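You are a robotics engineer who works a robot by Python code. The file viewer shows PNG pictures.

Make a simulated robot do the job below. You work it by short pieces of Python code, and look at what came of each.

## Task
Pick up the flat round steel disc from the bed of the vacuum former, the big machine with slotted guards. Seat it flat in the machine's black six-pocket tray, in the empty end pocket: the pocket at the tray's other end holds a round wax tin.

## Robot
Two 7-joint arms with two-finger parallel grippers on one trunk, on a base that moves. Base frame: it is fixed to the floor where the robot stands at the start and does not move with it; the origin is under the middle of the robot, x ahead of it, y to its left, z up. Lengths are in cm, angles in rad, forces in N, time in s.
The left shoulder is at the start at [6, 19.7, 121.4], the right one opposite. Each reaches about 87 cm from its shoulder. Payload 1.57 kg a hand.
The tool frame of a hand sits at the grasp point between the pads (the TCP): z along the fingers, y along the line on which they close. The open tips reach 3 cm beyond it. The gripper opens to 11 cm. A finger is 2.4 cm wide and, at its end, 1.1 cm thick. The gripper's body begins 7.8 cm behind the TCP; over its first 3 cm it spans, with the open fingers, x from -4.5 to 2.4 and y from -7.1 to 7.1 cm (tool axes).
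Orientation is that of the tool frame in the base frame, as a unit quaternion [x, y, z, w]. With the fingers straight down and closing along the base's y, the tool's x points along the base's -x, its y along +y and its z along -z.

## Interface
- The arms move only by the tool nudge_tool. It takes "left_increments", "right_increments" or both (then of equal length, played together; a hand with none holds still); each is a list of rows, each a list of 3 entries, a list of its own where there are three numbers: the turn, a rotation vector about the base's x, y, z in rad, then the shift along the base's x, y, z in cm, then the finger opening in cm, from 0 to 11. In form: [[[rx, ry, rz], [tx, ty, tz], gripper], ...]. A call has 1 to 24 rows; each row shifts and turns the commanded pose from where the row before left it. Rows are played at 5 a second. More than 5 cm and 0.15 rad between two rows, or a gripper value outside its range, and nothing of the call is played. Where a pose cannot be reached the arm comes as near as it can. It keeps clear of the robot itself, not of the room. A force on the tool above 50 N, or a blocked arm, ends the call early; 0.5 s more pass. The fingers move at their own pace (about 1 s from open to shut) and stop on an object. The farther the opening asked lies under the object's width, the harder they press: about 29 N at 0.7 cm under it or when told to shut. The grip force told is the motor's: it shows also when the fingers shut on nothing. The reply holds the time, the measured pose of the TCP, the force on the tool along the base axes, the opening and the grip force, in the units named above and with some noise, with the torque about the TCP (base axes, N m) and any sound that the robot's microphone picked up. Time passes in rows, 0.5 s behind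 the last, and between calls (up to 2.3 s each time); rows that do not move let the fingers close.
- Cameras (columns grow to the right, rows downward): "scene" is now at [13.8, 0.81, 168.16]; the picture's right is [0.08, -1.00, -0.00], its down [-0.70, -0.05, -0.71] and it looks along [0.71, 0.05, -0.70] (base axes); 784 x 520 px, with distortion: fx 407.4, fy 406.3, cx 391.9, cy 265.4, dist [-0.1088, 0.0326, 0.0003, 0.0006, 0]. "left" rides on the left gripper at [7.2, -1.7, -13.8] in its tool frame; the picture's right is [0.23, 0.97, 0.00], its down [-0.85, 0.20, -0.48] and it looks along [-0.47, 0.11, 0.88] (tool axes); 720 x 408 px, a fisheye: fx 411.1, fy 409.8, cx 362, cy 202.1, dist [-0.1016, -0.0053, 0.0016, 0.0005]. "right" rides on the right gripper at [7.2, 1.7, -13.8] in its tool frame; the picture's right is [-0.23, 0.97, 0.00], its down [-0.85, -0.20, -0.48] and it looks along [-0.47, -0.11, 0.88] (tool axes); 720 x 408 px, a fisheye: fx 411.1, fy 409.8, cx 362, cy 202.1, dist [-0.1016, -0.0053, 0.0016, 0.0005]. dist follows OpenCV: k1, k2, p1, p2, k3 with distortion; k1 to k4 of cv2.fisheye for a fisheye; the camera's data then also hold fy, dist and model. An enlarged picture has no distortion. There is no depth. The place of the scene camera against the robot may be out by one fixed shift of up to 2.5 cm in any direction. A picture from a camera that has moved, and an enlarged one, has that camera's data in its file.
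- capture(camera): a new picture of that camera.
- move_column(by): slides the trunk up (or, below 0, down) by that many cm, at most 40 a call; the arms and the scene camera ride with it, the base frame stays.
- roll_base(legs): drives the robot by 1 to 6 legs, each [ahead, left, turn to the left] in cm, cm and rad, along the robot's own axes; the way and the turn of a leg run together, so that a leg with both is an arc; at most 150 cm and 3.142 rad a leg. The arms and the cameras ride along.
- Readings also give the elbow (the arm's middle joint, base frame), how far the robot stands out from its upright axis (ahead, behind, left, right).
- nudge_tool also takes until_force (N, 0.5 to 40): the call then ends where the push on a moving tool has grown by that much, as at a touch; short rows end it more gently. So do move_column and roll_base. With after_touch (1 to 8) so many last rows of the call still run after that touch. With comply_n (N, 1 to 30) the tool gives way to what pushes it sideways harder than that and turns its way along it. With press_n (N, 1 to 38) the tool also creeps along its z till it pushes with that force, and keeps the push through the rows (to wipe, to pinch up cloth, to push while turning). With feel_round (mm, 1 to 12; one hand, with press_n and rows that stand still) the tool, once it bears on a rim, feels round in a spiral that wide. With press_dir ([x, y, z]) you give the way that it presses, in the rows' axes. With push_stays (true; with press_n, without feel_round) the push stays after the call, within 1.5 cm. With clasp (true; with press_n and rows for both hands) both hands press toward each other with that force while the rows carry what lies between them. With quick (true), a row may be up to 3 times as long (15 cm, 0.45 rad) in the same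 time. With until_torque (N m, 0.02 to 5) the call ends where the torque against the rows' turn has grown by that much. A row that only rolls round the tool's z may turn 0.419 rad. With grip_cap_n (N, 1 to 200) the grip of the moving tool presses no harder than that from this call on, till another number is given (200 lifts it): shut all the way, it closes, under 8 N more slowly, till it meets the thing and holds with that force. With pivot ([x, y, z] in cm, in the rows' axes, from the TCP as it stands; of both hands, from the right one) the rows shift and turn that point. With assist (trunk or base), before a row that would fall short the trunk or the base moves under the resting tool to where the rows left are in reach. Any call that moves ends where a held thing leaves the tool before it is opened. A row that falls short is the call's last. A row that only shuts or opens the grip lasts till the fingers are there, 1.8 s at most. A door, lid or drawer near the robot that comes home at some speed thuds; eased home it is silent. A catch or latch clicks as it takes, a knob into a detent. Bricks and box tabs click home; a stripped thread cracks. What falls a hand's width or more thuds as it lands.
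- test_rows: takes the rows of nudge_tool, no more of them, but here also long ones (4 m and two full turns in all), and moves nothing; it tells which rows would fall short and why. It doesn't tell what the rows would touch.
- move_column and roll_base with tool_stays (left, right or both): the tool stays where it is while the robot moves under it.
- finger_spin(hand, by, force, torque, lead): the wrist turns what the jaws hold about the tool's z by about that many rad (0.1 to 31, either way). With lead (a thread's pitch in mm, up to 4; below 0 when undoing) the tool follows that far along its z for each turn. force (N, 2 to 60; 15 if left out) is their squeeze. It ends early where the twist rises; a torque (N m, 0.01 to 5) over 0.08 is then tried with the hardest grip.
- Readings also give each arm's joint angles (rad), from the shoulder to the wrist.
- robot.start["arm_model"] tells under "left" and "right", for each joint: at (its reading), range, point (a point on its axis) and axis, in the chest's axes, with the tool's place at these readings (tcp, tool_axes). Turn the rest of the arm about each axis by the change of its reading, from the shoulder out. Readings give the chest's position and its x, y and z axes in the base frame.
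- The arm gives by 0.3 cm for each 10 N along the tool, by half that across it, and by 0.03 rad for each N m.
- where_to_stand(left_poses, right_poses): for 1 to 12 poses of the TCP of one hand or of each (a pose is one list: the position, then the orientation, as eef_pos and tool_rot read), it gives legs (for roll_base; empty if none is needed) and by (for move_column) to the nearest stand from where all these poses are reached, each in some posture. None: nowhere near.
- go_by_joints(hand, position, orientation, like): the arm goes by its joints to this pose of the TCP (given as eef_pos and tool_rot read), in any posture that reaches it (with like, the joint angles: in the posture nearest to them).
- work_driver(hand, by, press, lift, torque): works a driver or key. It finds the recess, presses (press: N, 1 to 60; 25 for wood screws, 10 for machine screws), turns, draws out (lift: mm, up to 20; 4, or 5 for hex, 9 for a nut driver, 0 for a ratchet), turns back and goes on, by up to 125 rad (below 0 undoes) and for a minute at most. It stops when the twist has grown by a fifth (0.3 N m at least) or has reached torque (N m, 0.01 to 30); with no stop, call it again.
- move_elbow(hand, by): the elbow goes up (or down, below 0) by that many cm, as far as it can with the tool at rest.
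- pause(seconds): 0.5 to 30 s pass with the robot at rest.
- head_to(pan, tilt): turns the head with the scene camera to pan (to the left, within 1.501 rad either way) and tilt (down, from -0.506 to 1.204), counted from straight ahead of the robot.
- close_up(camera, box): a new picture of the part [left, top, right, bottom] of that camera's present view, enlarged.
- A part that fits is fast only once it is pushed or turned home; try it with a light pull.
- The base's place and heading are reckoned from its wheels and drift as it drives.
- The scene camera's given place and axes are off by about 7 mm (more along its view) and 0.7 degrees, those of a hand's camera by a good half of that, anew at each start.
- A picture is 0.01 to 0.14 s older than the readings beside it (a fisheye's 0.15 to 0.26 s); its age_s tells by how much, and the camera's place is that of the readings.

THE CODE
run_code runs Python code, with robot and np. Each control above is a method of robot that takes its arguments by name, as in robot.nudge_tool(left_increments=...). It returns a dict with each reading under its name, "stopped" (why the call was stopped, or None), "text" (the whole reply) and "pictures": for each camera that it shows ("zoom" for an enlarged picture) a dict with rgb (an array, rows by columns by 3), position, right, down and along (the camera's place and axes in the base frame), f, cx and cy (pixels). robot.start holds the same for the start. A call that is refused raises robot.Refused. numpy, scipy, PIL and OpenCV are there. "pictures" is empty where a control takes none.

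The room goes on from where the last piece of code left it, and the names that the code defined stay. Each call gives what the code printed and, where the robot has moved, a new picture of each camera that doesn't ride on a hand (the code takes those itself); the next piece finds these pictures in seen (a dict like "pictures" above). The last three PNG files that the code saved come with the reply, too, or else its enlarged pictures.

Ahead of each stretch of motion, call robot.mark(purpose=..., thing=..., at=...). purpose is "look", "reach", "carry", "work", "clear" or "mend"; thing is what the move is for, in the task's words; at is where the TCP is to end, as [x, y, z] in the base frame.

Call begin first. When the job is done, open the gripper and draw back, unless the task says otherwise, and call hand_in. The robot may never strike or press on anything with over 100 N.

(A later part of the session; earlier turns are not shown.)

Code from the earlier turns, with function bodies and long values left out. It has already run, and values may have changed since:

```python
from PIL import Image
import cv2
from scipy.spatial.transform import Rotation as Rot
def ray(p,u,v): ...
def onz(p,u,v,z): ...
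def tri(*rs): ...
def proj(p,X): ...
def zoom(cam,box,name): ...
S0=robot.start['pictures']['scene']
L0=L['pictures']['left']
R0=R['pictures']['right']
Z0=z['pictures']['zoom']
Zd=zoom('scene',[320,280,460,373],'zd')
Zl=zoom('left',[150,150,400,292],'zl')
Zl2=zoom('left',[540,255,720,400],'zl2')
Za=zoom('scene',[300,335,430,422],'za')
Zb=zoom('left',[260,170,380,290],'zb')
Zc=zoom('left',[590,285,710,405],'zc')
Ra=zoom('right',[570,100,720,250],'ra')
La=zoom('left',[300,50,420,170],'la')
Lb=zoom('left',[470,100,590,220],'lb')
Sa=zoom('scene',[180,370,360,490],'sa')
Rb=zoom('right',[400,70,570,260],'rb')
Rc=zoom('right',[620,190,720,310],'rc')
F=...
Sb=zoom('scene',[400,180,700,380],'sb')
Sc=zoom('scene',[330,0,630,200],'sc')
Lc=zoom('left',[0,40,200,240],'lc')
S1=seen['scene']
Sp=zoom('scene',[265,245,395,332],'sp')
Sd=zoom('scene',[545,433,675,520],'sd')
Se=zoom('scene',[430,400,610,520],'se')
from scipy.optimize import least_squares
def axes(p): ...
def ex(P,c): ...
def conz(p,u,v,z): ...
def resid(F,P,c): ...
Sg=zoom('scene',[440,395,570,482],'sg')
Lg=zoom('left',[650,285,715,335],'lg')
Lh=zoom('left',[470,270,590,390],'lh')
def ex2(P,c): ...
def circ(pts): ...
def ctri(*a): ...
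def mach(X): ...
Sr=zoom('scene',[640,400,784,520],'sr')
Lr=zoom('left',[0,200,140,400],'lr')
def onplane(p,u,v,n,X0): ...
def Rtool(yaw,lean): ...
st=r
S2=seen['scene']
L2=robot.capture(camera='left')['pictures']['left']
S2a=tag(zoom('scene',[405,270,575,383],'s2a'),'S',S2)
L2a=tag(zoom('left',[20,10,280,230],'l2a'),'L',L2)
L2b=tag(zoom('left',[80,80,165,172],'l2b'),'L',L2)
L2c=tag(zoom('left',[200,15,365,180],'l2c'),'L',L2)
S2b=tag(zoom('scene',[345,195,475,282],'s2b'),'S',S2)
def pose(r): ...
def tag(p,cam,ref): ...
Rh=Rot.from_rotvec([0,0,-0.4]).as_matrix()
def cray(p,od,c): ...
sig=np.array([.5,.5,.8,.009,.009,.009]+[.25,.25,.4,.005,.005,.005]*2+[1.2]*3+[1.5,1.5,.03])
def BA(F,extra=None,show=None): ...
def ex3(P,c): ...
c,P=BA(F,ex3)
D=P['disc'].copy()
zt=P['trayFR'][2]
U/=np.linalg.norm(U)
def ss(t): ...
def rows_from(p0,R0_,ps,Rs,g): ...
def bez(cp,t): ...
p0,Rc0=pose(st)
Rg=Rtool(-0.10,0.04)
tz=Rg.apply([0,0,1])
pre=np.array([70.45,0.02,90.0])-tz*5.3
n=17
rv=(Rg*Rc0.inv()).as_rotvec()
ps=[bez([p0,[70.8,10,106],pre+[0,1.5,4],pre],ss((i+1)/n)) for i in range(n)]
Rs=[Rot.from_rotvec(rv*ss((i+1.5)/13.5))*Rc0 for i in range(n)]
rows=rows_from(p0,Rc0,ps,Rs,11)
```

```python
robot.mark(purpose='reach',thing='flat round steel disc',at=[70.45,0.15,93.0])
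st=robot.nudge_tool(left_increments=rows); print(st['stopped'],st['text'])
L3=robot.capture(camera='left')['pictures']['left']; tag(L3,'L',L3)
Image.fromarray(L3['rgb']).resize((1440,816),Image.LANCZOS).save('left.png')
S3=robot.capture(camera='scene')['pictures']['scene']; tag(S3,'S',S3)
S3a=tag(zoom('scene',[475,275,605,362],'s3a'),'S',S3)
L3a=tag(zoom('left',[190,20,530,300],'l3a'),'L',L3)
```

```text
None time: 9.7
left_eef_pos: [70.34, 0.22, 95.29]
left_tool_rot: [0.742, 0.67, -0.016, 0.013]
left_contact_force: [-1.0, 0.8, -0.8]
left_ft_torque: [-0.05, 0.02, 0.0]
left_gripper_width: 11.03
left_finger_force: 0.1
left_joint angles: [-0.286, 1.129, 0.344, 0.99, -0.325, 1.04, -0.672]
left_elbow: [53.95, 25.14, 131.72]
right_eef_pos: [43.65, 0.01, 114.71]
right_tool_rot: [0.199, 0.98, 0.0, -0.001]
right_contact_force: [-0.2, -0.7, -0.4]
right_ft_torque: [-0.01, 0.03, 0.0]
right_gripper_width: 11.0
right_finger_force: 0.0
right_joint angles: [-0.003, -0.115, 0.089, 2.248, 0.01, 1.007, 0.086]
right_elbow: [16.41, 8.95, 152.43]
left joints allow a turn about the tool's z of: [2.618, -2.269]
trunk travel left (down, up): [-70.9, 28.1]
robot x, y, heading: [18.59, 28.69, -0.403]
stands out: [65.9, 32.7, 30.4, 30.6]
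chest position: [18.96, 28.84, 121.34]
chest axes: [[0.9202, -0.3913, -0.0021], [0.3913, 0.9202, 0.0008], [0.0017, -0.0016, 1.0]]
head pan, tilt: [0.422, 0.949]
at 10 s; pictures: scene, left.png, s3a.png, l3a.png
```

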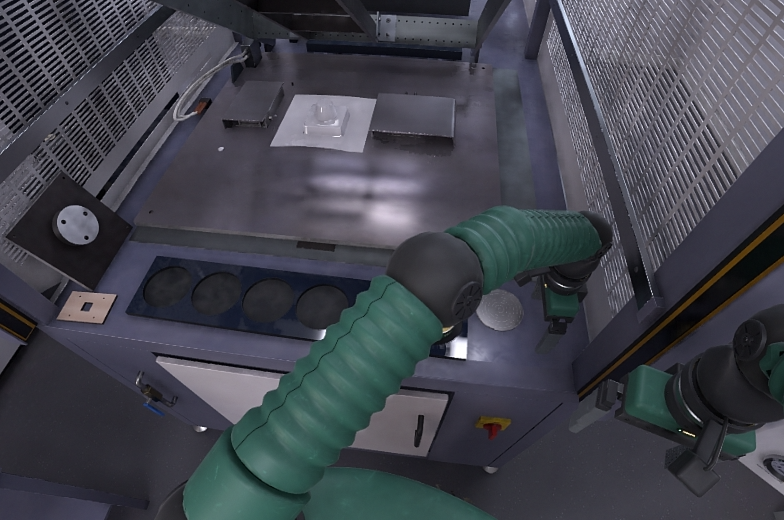

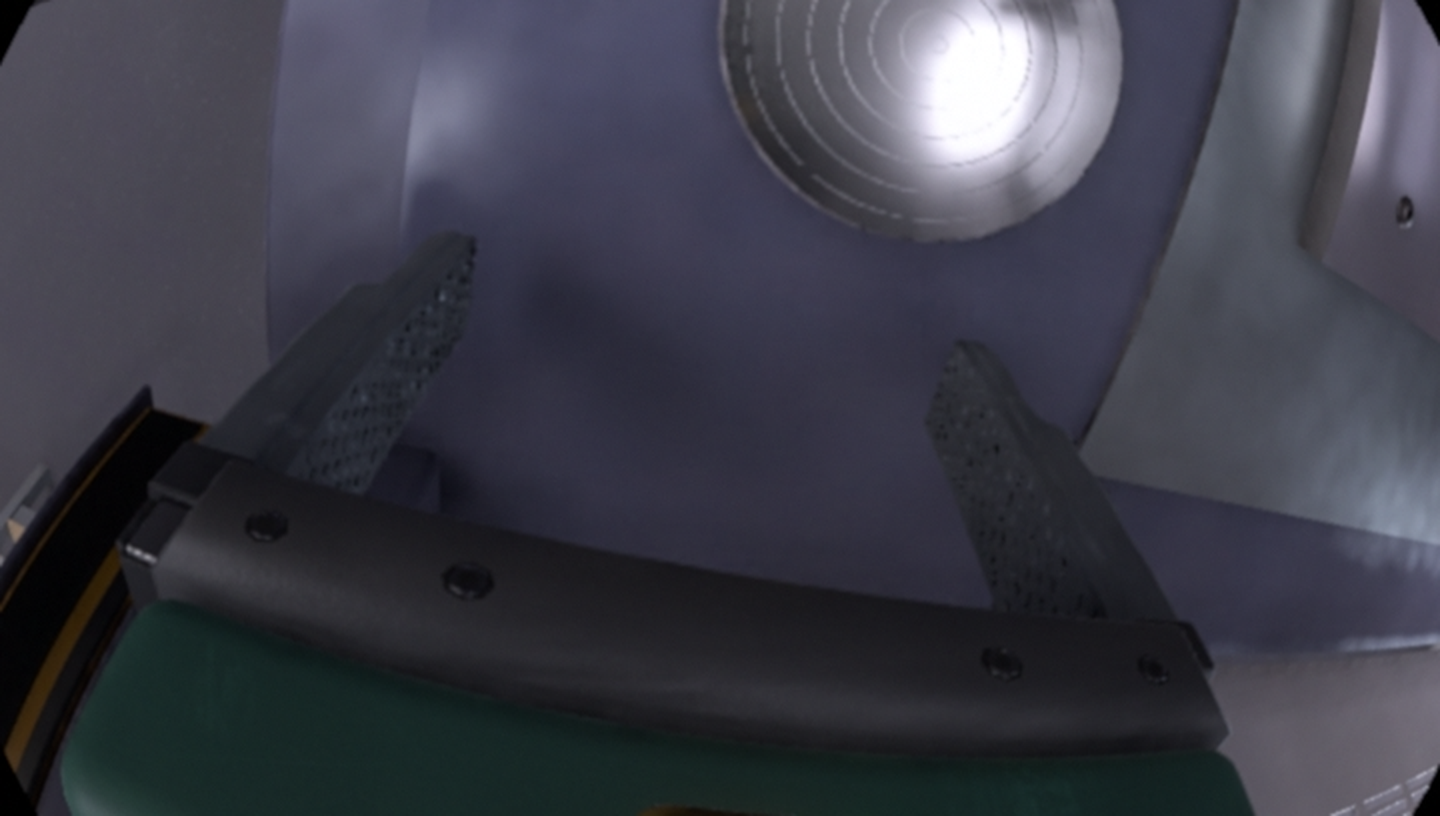

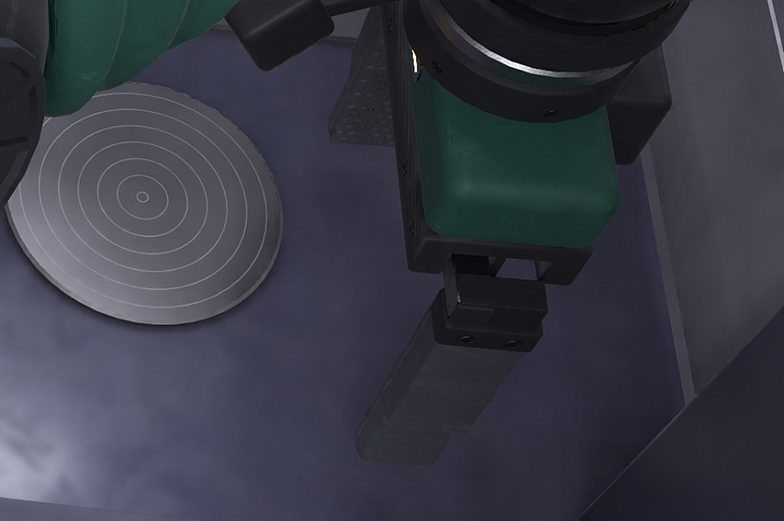

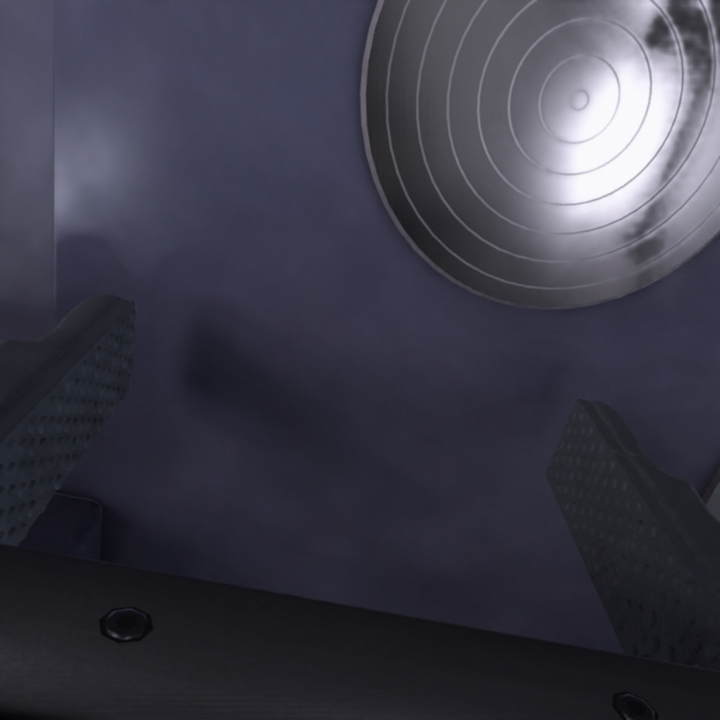

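```python
print(ctri((S3a,142.5,197),(L3a,580,100)), conz(S3a,142.5,197,90.3),conz(L3a,580,100,90.3))
L3b=tag(zoom('left',[345,0,585,135],'l3b'),'L',L3)
L3c=tag(zoom('left',[440,150,580,270],'l3c'),'L',L3)
S3b=tag(zoom('scene',[50,235,210,342],'s3b'),'S',S3)
```

```text
(array([75.15,  7.17, 90.31]), array([0.22, 0.22])) [75.00386529  7.00672788 90.3       ] [75.29417509  7.34477661 90.3       ]
at 10 s; pictures: l3b.png, l3c.png, s3b.png
```

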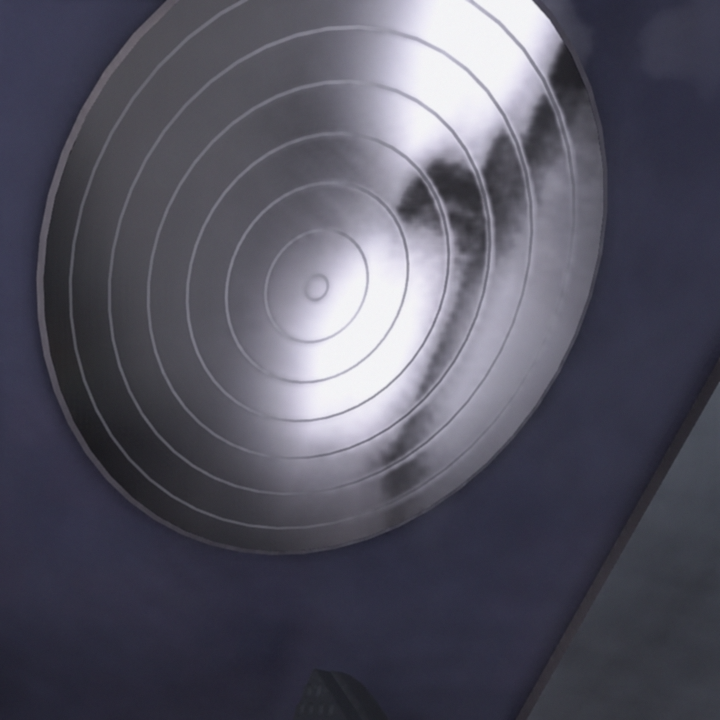

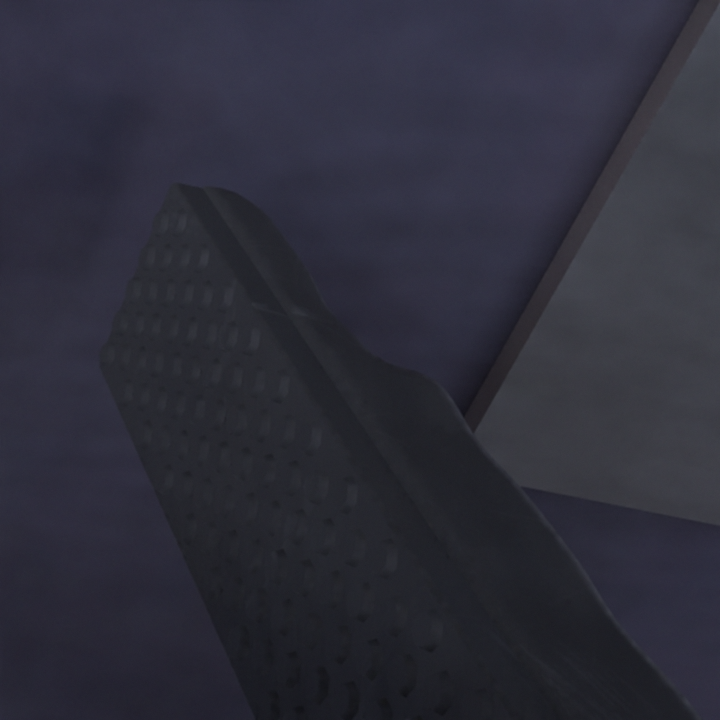

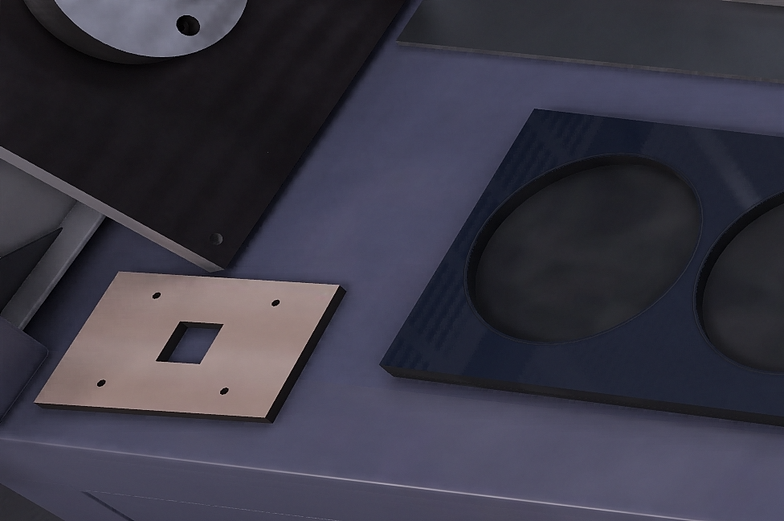

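```python
F['disc2']=[(S3a,142.5,197),(L3b,316.5,287)]
F['trayFL']+=[(S3b,380,364)];F['plA']+=[(S3b,224,391)];F['plB']+=[(S3b,101,383)];F['plC']+=[(S3b,275.5,303)];F['plD']+=[(S3b,156.5,295.5)];F['hole']+=[(S3b,188,25)]
F['trayBL']=[(Sp,548,204),(S3b,534,108)]
F['tipA']=[(L3c,178,184),(S2b,172,369),(Sg,105,235)];F['tipB']=[(L3c,100,357)]
F['tipC']=[(L3a,134,302)];F['tipD']=[(L3a,127,388)]
def ex4(P,c):
    return ex3(P,c)+[(P['disc'][2]-P['disc2'][2])/.02,(P['trayBL'][2]-P['trayFL'][2])/.03]+[(P[k][2]-3)/.08 for k in ('tipA','tipB','tipC','tipD')]+[(P['tipA'][2]-P[k][2])/.02 for k in ('tipB','tipC','tipD')]+[(P['tipA'][0]+P['tipB'][0])/.04,(P['tipC'][0]+P['tipD'][0])/.1,(P['tipA'][0]-P['tipC'][0])/.04,
      (P['tipA'][1]-5.55)/.05,(P['tipB'][1]-P['tipA'][1])/.03,(P['tipC'][1]+P['tipA'][1])/.03,(P['tipD'][1]+P['tipA'][1])/.05]
c,P=BA(F,ex4,show=['disc','disc2','trayFR','trayBR','trayFL','trayBL','tipA','tipB','tipC','tipD','mat','scr2'])
resid(F,P,c)
zt=P['trayFL'][2]
print('pocket',circ([conz(S3b,u,v,zt) for u,v in [(465,283),(480,325),(540,344),(610,330),(670,290),(703,220),(680,170),(620,153),(550,172),(495,215)]]))
print('disc2',circ([conz(L3b,u,v,P['disc2'][2]-.1) for u,v in [(37,280),(285,554),(607,195),(110,490),(480,470),(135,10),(560,25)]]))
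print(conz(L3b,316.5,287,P['disc2'][2]),'mat edge',conz(L3b,620,535,90))
```

```text
cost 84.3108184652955 c [-0.886  0.405  1.072  0.    -0.001 -0.014  0.238 -0.271  0.365 -0.003 -0.    -0.003 -0.351  0.267  0.347 -0.004 -0.011 -0.015  1.688  0.199 -1.408
  0.246 -0.056 -0.002]
disc [70.29 -0.02 90.64] [0.08 0.09 0.18]
trayFR [63.29 14.68 91.23] [0.07 0.06 0.16]
trayBR [78.28 13.09 91.26] [0.08 0.07 0.17]
trayFL [70.68 85.29 91.14] [0.16 0.25 0.18]
mat [81.87 -4.18 90.45] [0.29 0.13 0.39]
scr2 [ 1.92 -2.56 -8.38] [0.09 0.03 0.13]
disc2 [74.6   7.13 90.65] [0.06 0.06 0.18]
trayBL [85.7  83.84 91.14] [0.19 0.25 0.19]
tipA [1.11 5.53 2.99] [0.03 0.04 0.04]
tipB [-1.07  5.55  2.99] [0.03 0.04 0.04]
tipC [ 1.11 -5.49  3.  ] [0.03 0.04 0.04]
tipD [-1.14 -5.47  2.99] [0.05 0.05 0.04]
opening  S 1.5 L 1.2 R 0.8 S 0.8
labTL  S 0.4 L 0.1 R 0.4
labTR  S 0.3 L 0.3 R 0.1
labBR  S 0.7 L 0.2 R 0.7
doorBL  S 1.7 L 0.5 R 1.0
doorBR  S 0.1 L 0.8 R 0.9
disc  S 1.1 S 1.9 S 1.4 L 1.5
trayFR  S 1.5 L 0.5 S 1.1 L 0.7
trayBR  S 1.7 S 0.5 S 1.5 L 1.1
trayFL  S 1.1 L 1.5 S 0.5
plA  S 0.6 L 0.5 S 0.2
plB  S 0.5 L 0.3 S 0.2
plC  S 0.7 L 0.3 S 0.4
mat  S 1.8 S 1.3 S 1.6
scr1  S 656.9 L 865.7 S 764.3
scr2  S 660.7 L 867.3 S 774.4
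scr3  S 671.4 L 926.5 S 798.3
scr4  S 676.2 L 948.8 S 807.4
plD  S 0.6 L 0.2 S 0.4
hole  S 0.6 L 0.1 S 0.4
cover  L 1.1 R 0.3 L 1.3
disc2  S 3.6 L 2.2
trayBL  S 0.2 S 0.2
tipA  L 834.2 S 755.2 S 613.2
tipB  L 850.8
tipC  L 363.8
tipD  L 436.4
pocket (array([77.48, 78.15]), np.float64(11.01), np.float64(0.084))
disc2 (array([74.49,  7.2 ]), np.float64(9.82), np.float64(0.06))
[74.57370379  7.16842782 90.64613777] mat edge [82.18869095  3.49890309 90.        ]
at 10 s; pictures: none, as the robot has not moved
```

```python
robot.mark(purpose='reach',thing='flat round steel disc, at its new place',at=[74.7,7.2,93.1])
p0,Rc0=pose(st)
Rg2=Rtool(-0.10,0.0); tgt=np.array([74.7,7.2,94.9])
n=6; rv=(Rg2*Rg.inv()).as_rotvec()
ps=[p0+(tgt-p0)*ss((i+1)/n) for i in range(n)]
Rs=[Rot.from_rotvec(rv*ss((i+1)/n))*Rg for i in range(n)]
st=robot.nudge_tool(left_increments=rows_from(p0,Rg,ps,Rs,11)); print(st['stopped'],st['text'][:420])
L4=robot.capture(camera='left')['pictures']['left']; tag(L4,'L',L4)
S4=robot.capture(camera='scene')['pictures']['scene']; tag(S4,'S',S4)
S4a=tag(zoom('scene',[440,265,570,352],'s4a'),'S',S4)
L4a=tag(zoom('left',[205,20,515,300],'l4a'),'L',L4)
```

```text
None time: 11.6
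left_eef_pos: [74.72, 7.35, 94.9]
left_tool_rot: [0.742, 0.67, -0.002, 0.001]
left_contact_force: [0.4, -0.2, 0.3]
left_ft_torque: [0.07, 0.0, -0.01]
left_gripper_width: 11.03
left_finger_force: 0.2
left_joint angles: [-0.154, 1.086, 0.325, 1.093, -0.335, 1.011, -0.778]
left_elbow: [56.21, 28.76, 133.09]
right_eef_pos: [43.67, 0.05, 114.71]
right_tool_rot: [0.199, 0.98, 0.0, -0.001]
right_contact_force: [0
at 12 s; pictures: scene, s4a.png, l4a.png
```

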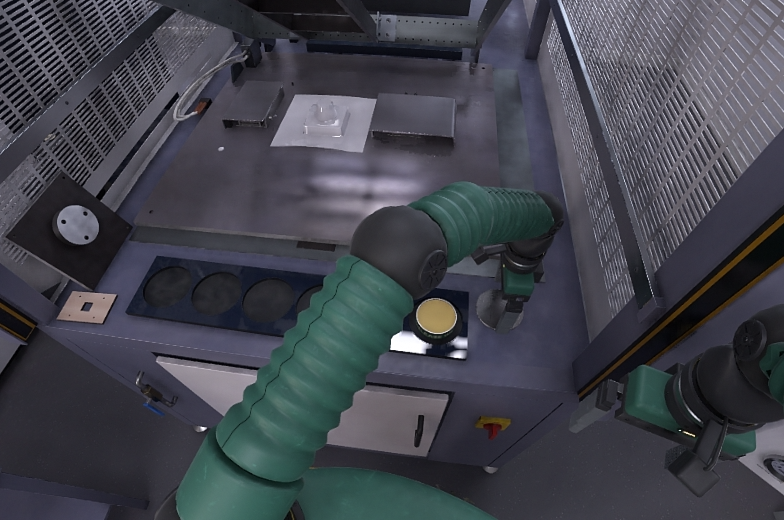

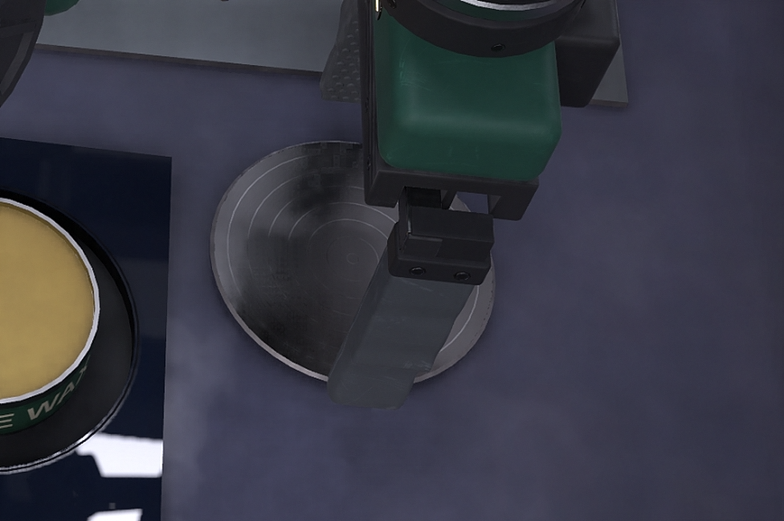

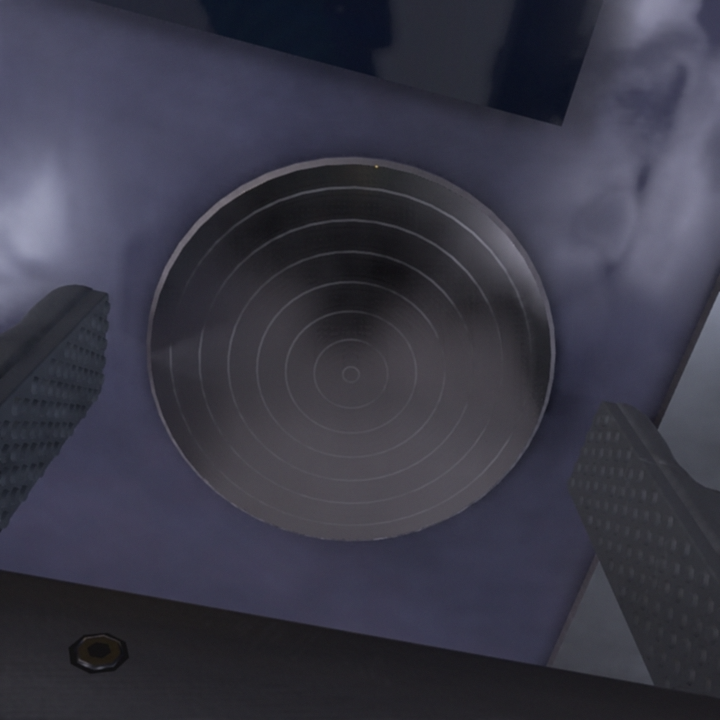

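```python
def tool_on(p,u,v,zt_):
    o,d=cray(p,ray(p,u,v),c); T=p['T']; o=T[1].inv().apply(o-T[0]); d=T[1].inv().apply(d)
    return o+d*(zt_-o[2])/d[2]
for uv in [(606,402),(568,486),(108,293),(101,390)]: print('tip',tool_on(L4a,*uv,3).round(2))
rim=[(147,350),(350,156),(555,350),(352,541)]
for zz in (4.0,4.25,4.5,4.75): print(zz,tool_on(L4a,351,374,zz).round(2),circ([tool_on(L4a,u,v,zz+.1) for u,v in rim]))
print(ctri((L4a,351,374),(L3b,316.5,287)),ctri((L4a,351,374),(S4a,352,258)))
print(ctri((L4a,562,126),(L2c,231,690),(S4a,172,157)))
```

```text
tip [0.93 5.56 3.  ]
tip [-1.33  5.49  3.  ]
tip [ 0.87 -5.5   3.  ]
tip [-1.39 -5.48  3.  ]
4.0 [-0.14 -0.07  4.  ] (array([-0.12, -0.08]), np.float64(9.51), np.float64(0.008))
4.25 [-0.24 -0.06  4.25] (array([-0.22, -0.06]), np.float64(9.65), np.float64(0.008))
4.5 [-0.34 -0.04  4.5 ] (array([-0.32, -0.04]), np.float64(9.78), np.float64(0.008))
4.75 [-0.44 -0.02  4.75] (array([-0.42, -0.02]), np.float64(9.92), np.float64(0.008))
(array([74.6 ,  7.15, 90.7 ]), array([0.04, 0.04])) (array([74.65,  7.07, 90.91]), array([0.13, 0.13]))
(array([78.05, 13.18, 91.75]), array([0.08, 0.1 , 0.09]))
at 12 s; pictures: none, as the robot has not moved
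```

```python
rows=[[[0,0,0],[-0.04,-0.03,-0.5],11],[[0,0,0],[0,0,-0.45],11],[[0,0,0],[0,0,-0.25],11]]+[[[0,0,0],[0,0,-0.12],11]]*11
st=robot.nudge_tool(left_increments=rows,until_force=4); print(st['stopped'],st['text'][:520])
L5=robot.capture(camera='left')['pictures']['left']; tag(L5,'L',L5)
S5a=tag(zoom('scene',[440,265,570,352],'s5a'),'S',S4)
L5a=tag(zoom('left',[205,20,515,300],'l5a'),'L',L5)
```

```text
stopped in row 12 (left hand): the force on the tool changed by as much as was asked; the commanded pose now lies on the row's line, as far along as the tool got time: 14.6
left_eef_pos: [74.64, 7.2, 93.05]
left_tool_rot: [0.742, 0.67, -0.002, 0.002]
left_contact_force: [0.1, -0.4, 1.5]
left_ft_torque: [-0.01, -0.06, 0.02]
left_gripper_width: 11.02
left_finger_force: 0.0
left_joint angles: [-0.161, 1.122, 0.316, 1.084, -0.34, 0.979, -0.775]
left_elbow: [56.33, 28.24, 131.87]
right_eef_pos: [43.66, 0.06, 114.72]
right_tool_rot: [0.199, 0.98, 0.0, -0.001]
right_contact_force: [1.0, -0.1, 0.3]
right_ft_torque: [0.01, -0.02, 0.01]
right_gripper_width: 11.0
right_finger_force: 0
at 15 s; pictures: scene, s5a.png, l5a.png
```

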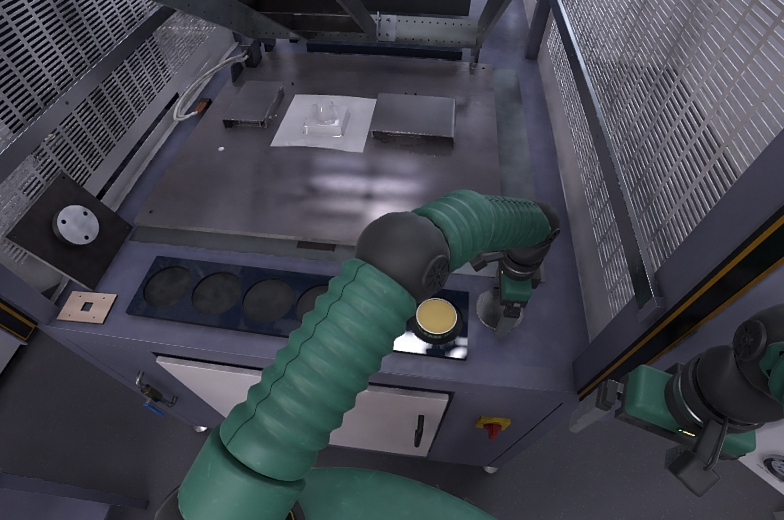

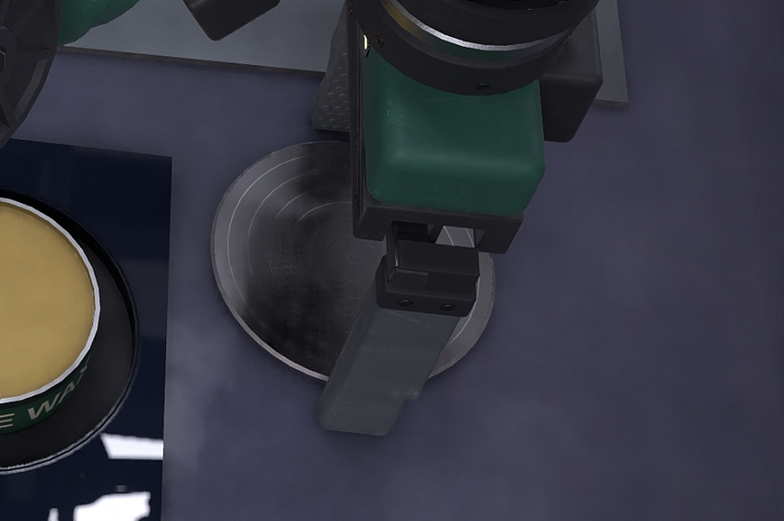

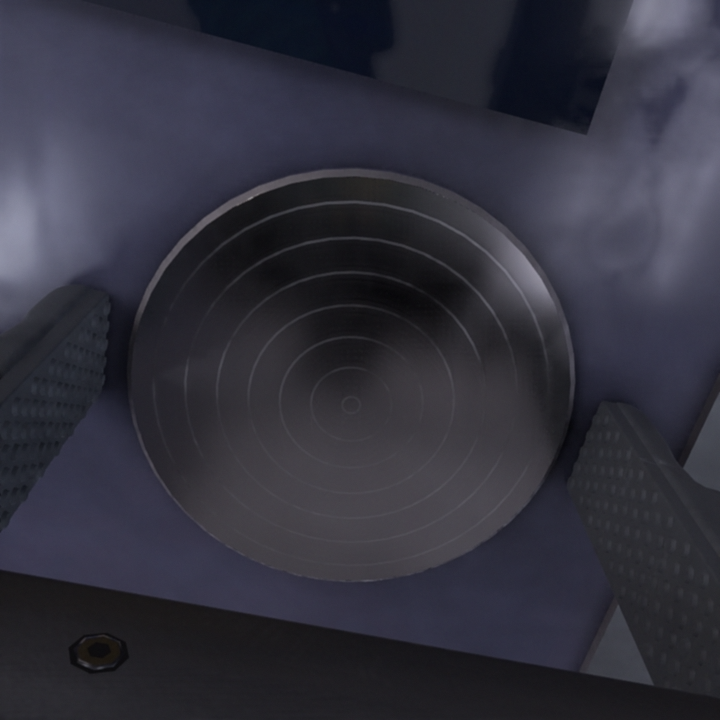

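```python
print(tool_on(L5a,351,404,2.55))
st=robot.nudge_tool(left_increments=[[[0,0,0],[0,0,0],8.8],[[0,0,0],[0,0,0],8.8]]); print(st['stopped'],st['text'][:300])
L6=robot.capture(camera='left')['pictures']['left']; tag(L6,'L',L6)
L6a=tag(zoom('left',[205,20,515,300],'l6a'),'L',L6)
```

```text
[ 0.05680282 -0.07380776  2.55      ]
None time: 15.3
left_eef_pos: [74.68, 7.22, 93.09]
left_tool_rot: [0.742, 0.67, -0.002, 0.0]
left_contact_force: [-1.4, 0.7, 2.4]
left_mean force: [-0.29, 0.13, 2.23]
left_ft_torque: [0.0, 0.01, 0.01]
left_gripper_width: 9.9
left_finger_force: 28.3
left_joint angles: [-0.159, 1.126, 0.316, 1.077, -0.339,
at 15 s; pictures: scene, l6a.png
```

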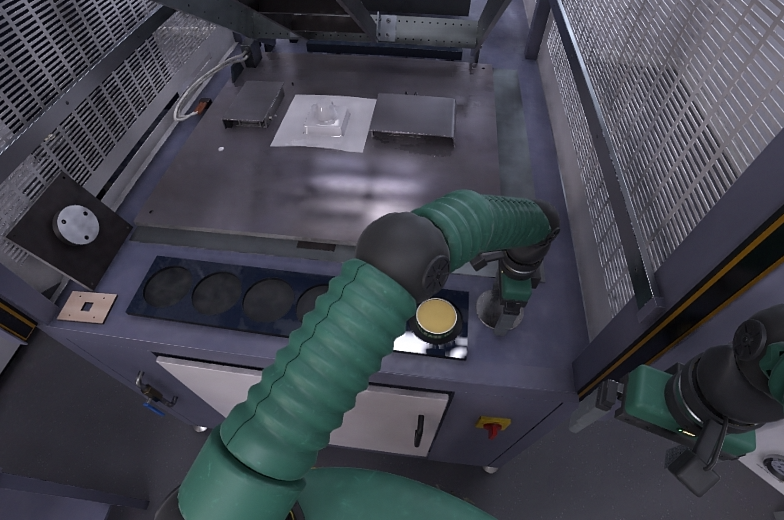

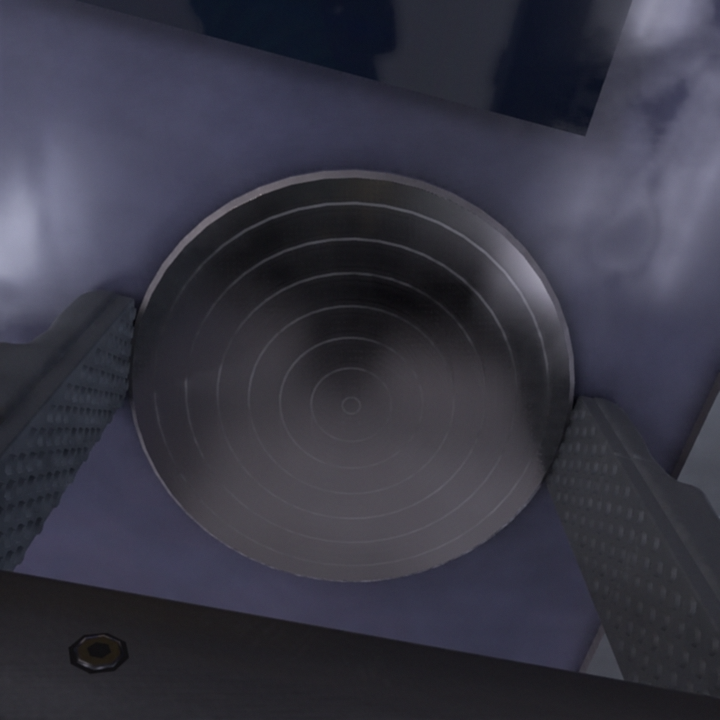

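```python
robot.mark(purpose='carry',thing='flat round steel disc, to the empty end pocket of the black tray',at=[77.5,78.6,94.2])
n=6; dz=np.diff([0]+[6*ss((i+1)/n) for i in range(n)])
st=robot.nudge_tool(left_increments=[[[0,0,0],[0,0,float(d)],8.8] for d in dz]); print(st['stopped'],st['text'][:300])
L7=robot.capture(camera='left')['pictures']['left']; tag(L7,'L',L7)
L7a=tag(zoom('left',[205,20,515,300],'l7a'),'L',L7)
S7a=tag(zoom('scene',[420,245,570,345],'s7a'),'S',S4)
```

```text
None time: 17.0
left_eef_pos: [74.77, 7.16, 98.92]
left_tool_rot: [0.742, 0.67, -0.002, 0.001]
left_contact_force: [0.0, 0.2, -1.9]
left_ft_torque: [0.0, 0.02, 0.02]
left_gripper_width: 9.9
left_finger_force: 29.2
left_joint angles: [-0.15, 1.016, 0.333, 1.089, -0.318, 1.082, -0.787]
left_elbow: [55.24,
at 17 s; pictures: scene, l7a.png, s7a.png
```

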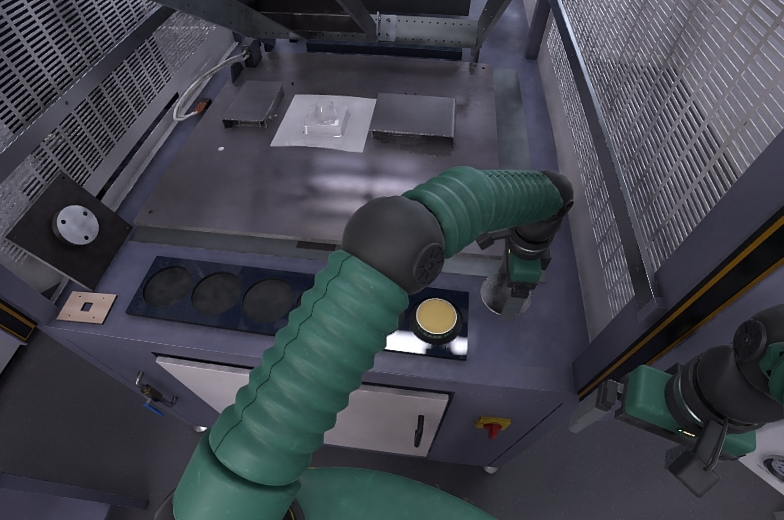

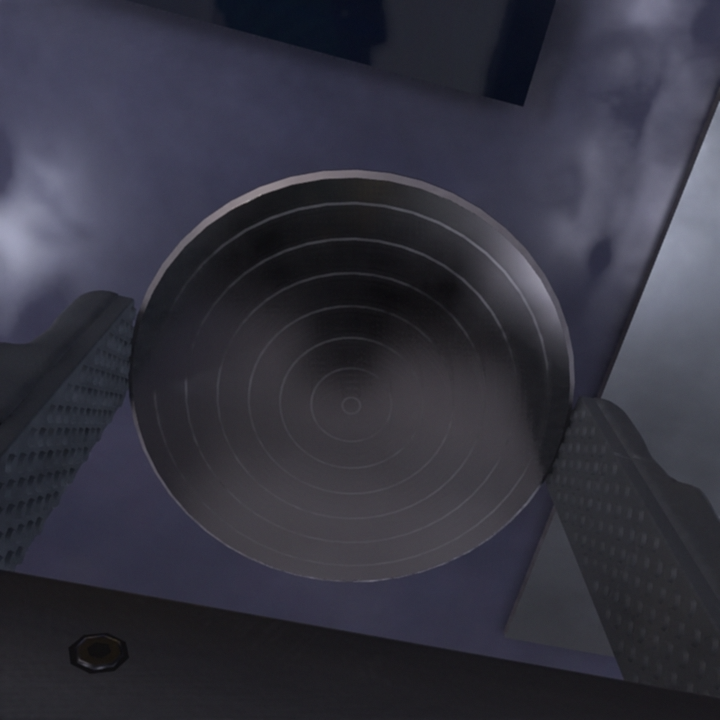

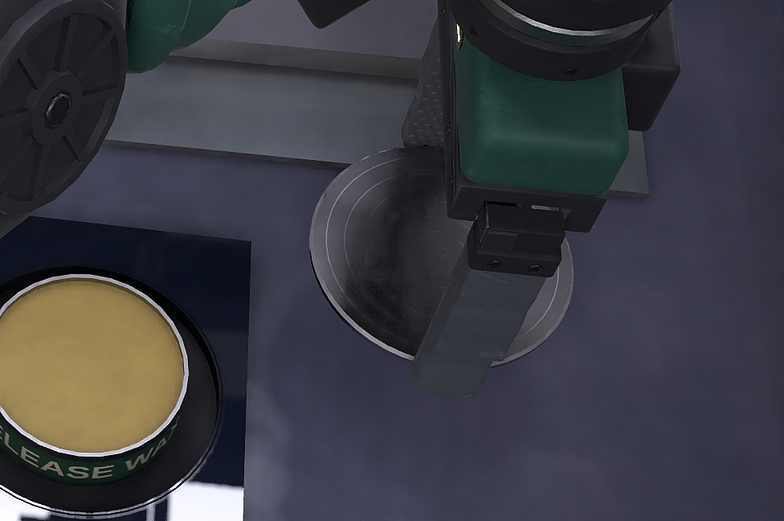

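```python
p0,Rc0=pose(st); tgt=np.array([77.5,78.5,95.8]); n=24
ps=[bez([p0,p0+(tgt-p0)/3+[0,0,2.5],p0+2*(tgt-p0)/3+[0,0,2],tgt],ss((i+1)/n)) for i in range(n)]
rows=rows_from(p0,Rg2,ps,[Rg2]*n,8.8)
t=robot.test_rows(left_increments=rows)['text']; print(t)
if t.startswith('every row'):
    st=robot.nudge_tool(left_increments=rows); print(st['stopped'],st['text'])
    L8=robot.capture(camera='left')['pictures']['left']; tag(L8,'L',L8)
    Image.fromarray(L8['rgb']).resize((1440,816),Image.LANCZOS).save('left.png')
    L8a=tag(zoom('left',[205,20,515,300],'l8a'),'L',L8)
```

```text
every row is in reach
None time: 22.6
left_eef_pos: [77.43, 78.43, 95.92]
left_tool_rot: [0.742, 0.67, -0.002, 0.001]
left_contact_force: [-0.2, 0.0, -3.3]
left_ft_torque: [0.02, 0.03, -0.01]
left_gripper_width: 9.9
left_finger_force: 29.2
left_joint angles: [1.196, 1.045, 0.293, 1.126, -0.298, 1.011, -2.154]
left_elbow: [52.69, 64.51, 134.21]
right_eef_pos: [43.6, 0.2, 114.77]
right_tool_rot: [0.199, 0.98, -0.001, -0.001]
right_contact_force: [-0.6, -0.2, -0.6]
right_ft_torque: [0.0, 0.0, 0.0]
right_gripper_width: 11.0
right_finger_force: 0.0
right_joint angles: [-0.002, -0.112, 0.086, 2.246, 0.012, 1.005, 0.08]
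right_elbow: [16.81, 8.88, 152.59]
left joints allow a turn about the tool's z of: [1.047, -5.76]
trunk travel left (down, up): [-70.9, 28.1]
robot x, y, heading: [18.59, 28.69, -0.403]
stands out: [41.2, 32.7, 77.3, 30.6]
chest position: [18.99, 29.2, 121.27]
chest axes: [[0.9203, -0.3913, -0.0016], [0.3913, 0.9203, -0.0026], [0.0025, 0.0017, 1.0]]
head pan, tilt: [0.422, 0.949]
at 23 s; pictures: scene, left.png, l8a.png
```

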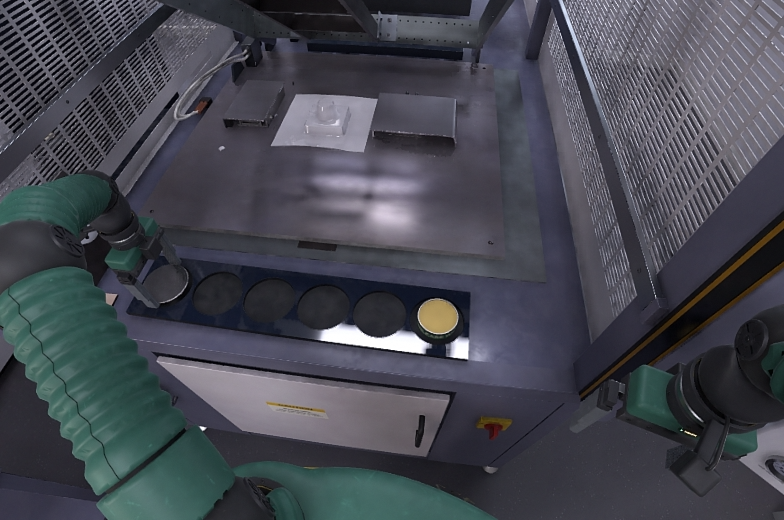

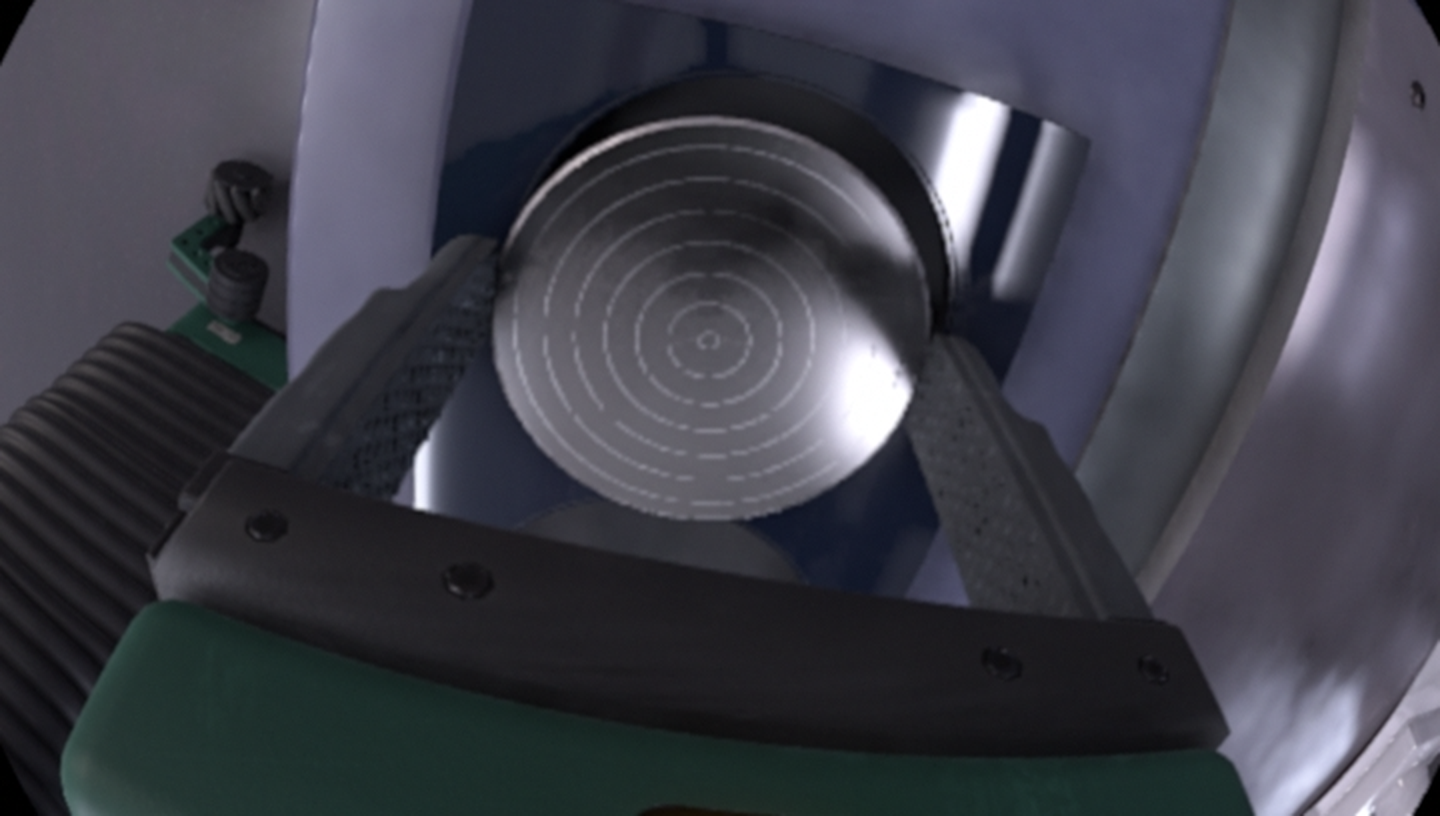

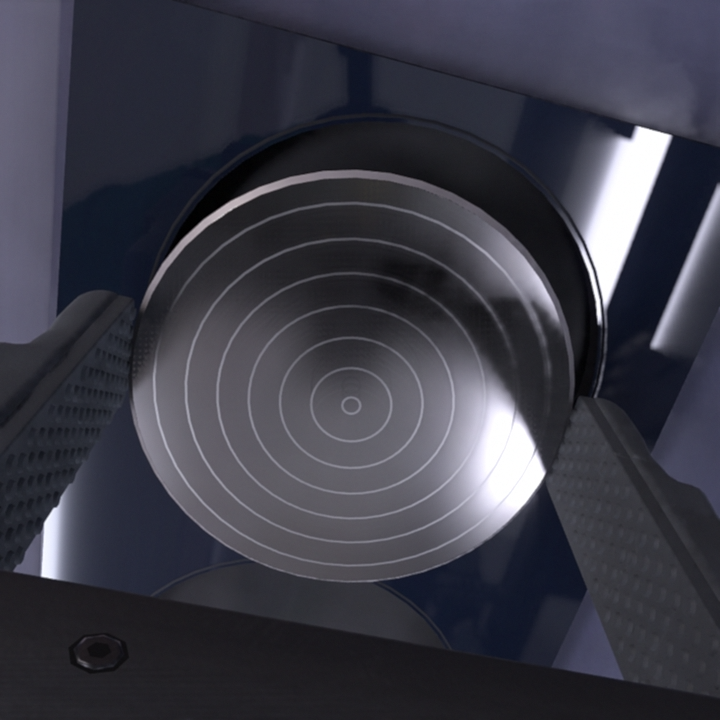

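```python
rimd=[(131,375),(351,170),(575,390),(352,582),(200,222),(500,228)]
for zz in (2.6,2.8,3.0,3.2): print('disc',zz,circ([tool_on(L8a,u,v,zz) for u,v in rimd]))
rimp=[(160,258),(200,193),(260,145),(320,123),(380,117),(450,129),(510,163),(560,213),(591,270),(602,330),(595,385)]
rim5=[(155,595),(200,571),(250,561),(380,585),(420,610),(448,645)]
for zz in (4.4,4.7,5.0,5.3):
    print('pocket',zz,circ([tool_on(L8a,u,v,zz) for u,v in rimp]),'edges',[tool_on(L8a,u,v,zz).round(2)[:2] for u,v in [(72,10),(57,305),(700,358),(553,664),(185,3),(715,147),(250,561)]])
S8=robot.capture(camera='scene')['pictures']['scene']; tag(S8,'S',S8)
S8a=tag(zoom('scene',[105,240,235,327],'s8a'),'S',S8)
im=(255*(L8a['rgb']/255.)**0.55).astype(np.uint8); im=cv2.resize(im,(1440,1440),interpolation=cv2.INTER_CUBIC)
for u,v in rimp+rimd: cv2.circle(im,(2*u,2*v),3,(255,0,0),-1)
Image.fromarray(im).save('ov.png')
```

```text
disc 2.6 (array([ 0.12, -0.12]), np.float64(9.64), np.float64(0.034))
disc 2.8 (array([ 0.03, -0.11]), np.float64(9.76), np.float64(0.034))
disc 3.0 (array([-0.06, -0.09]), np.float64(9.88), np.float64(0.034))
disc 3.2 (array([-0.15, -0.07]), np.float64(10.0), np.float64(0.035))
pocket 4.4 (array([0.44, 0.27]), np.float64(10.72), np.float64(0.022)) edges [array([ 6.18, -7.09]), array([ 0.16, -7.07]), array([2.36, 7.75]), array([-7.45,  7.61]), array([ 6.8 , -4.97]), array([6.75, 6.08]), array([-5.86, -1.62])]
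pocket 4.7 (array([0.33, 0.3 ]), np.float64(10.9), np.float64(0.022)) edges [array([ 6.16, -7.18]), array([ 0.05, -7.16]), array([2.28, 7.91]), array([-7.69,  7.76]), array([ 6.79, -5.03]), array([6.74, 6.2 ]), array([-6.08, -1.62])]
pocket 5.0 (array([0.21, 0.33]), np.float64(11.08), np.float64(0.022)) edges [array([ 6.14, -7.27]), array([-0.07, -7.26]), array([2.2 , 8.06]), array([-7.94,  7.92]), array([ 6.78, -5.09]), array([6.73, 6.33]), array([-6.3 , -1.62])]
pocket 5.3 (array([0.1 , 0.36]), np.float64(11.26), np.float64(0.023)) edges [array([ 6.13, -7.37]), array([-0.19, -7.35]), array([2.11, 8.22]), array([-8.19,  8.07]), array([ 6.78, -5.15]), array([6.72, 6.46]), array([-6.52, -1.63])]
at 23 s; pictures: s8a.png, ov.png
```

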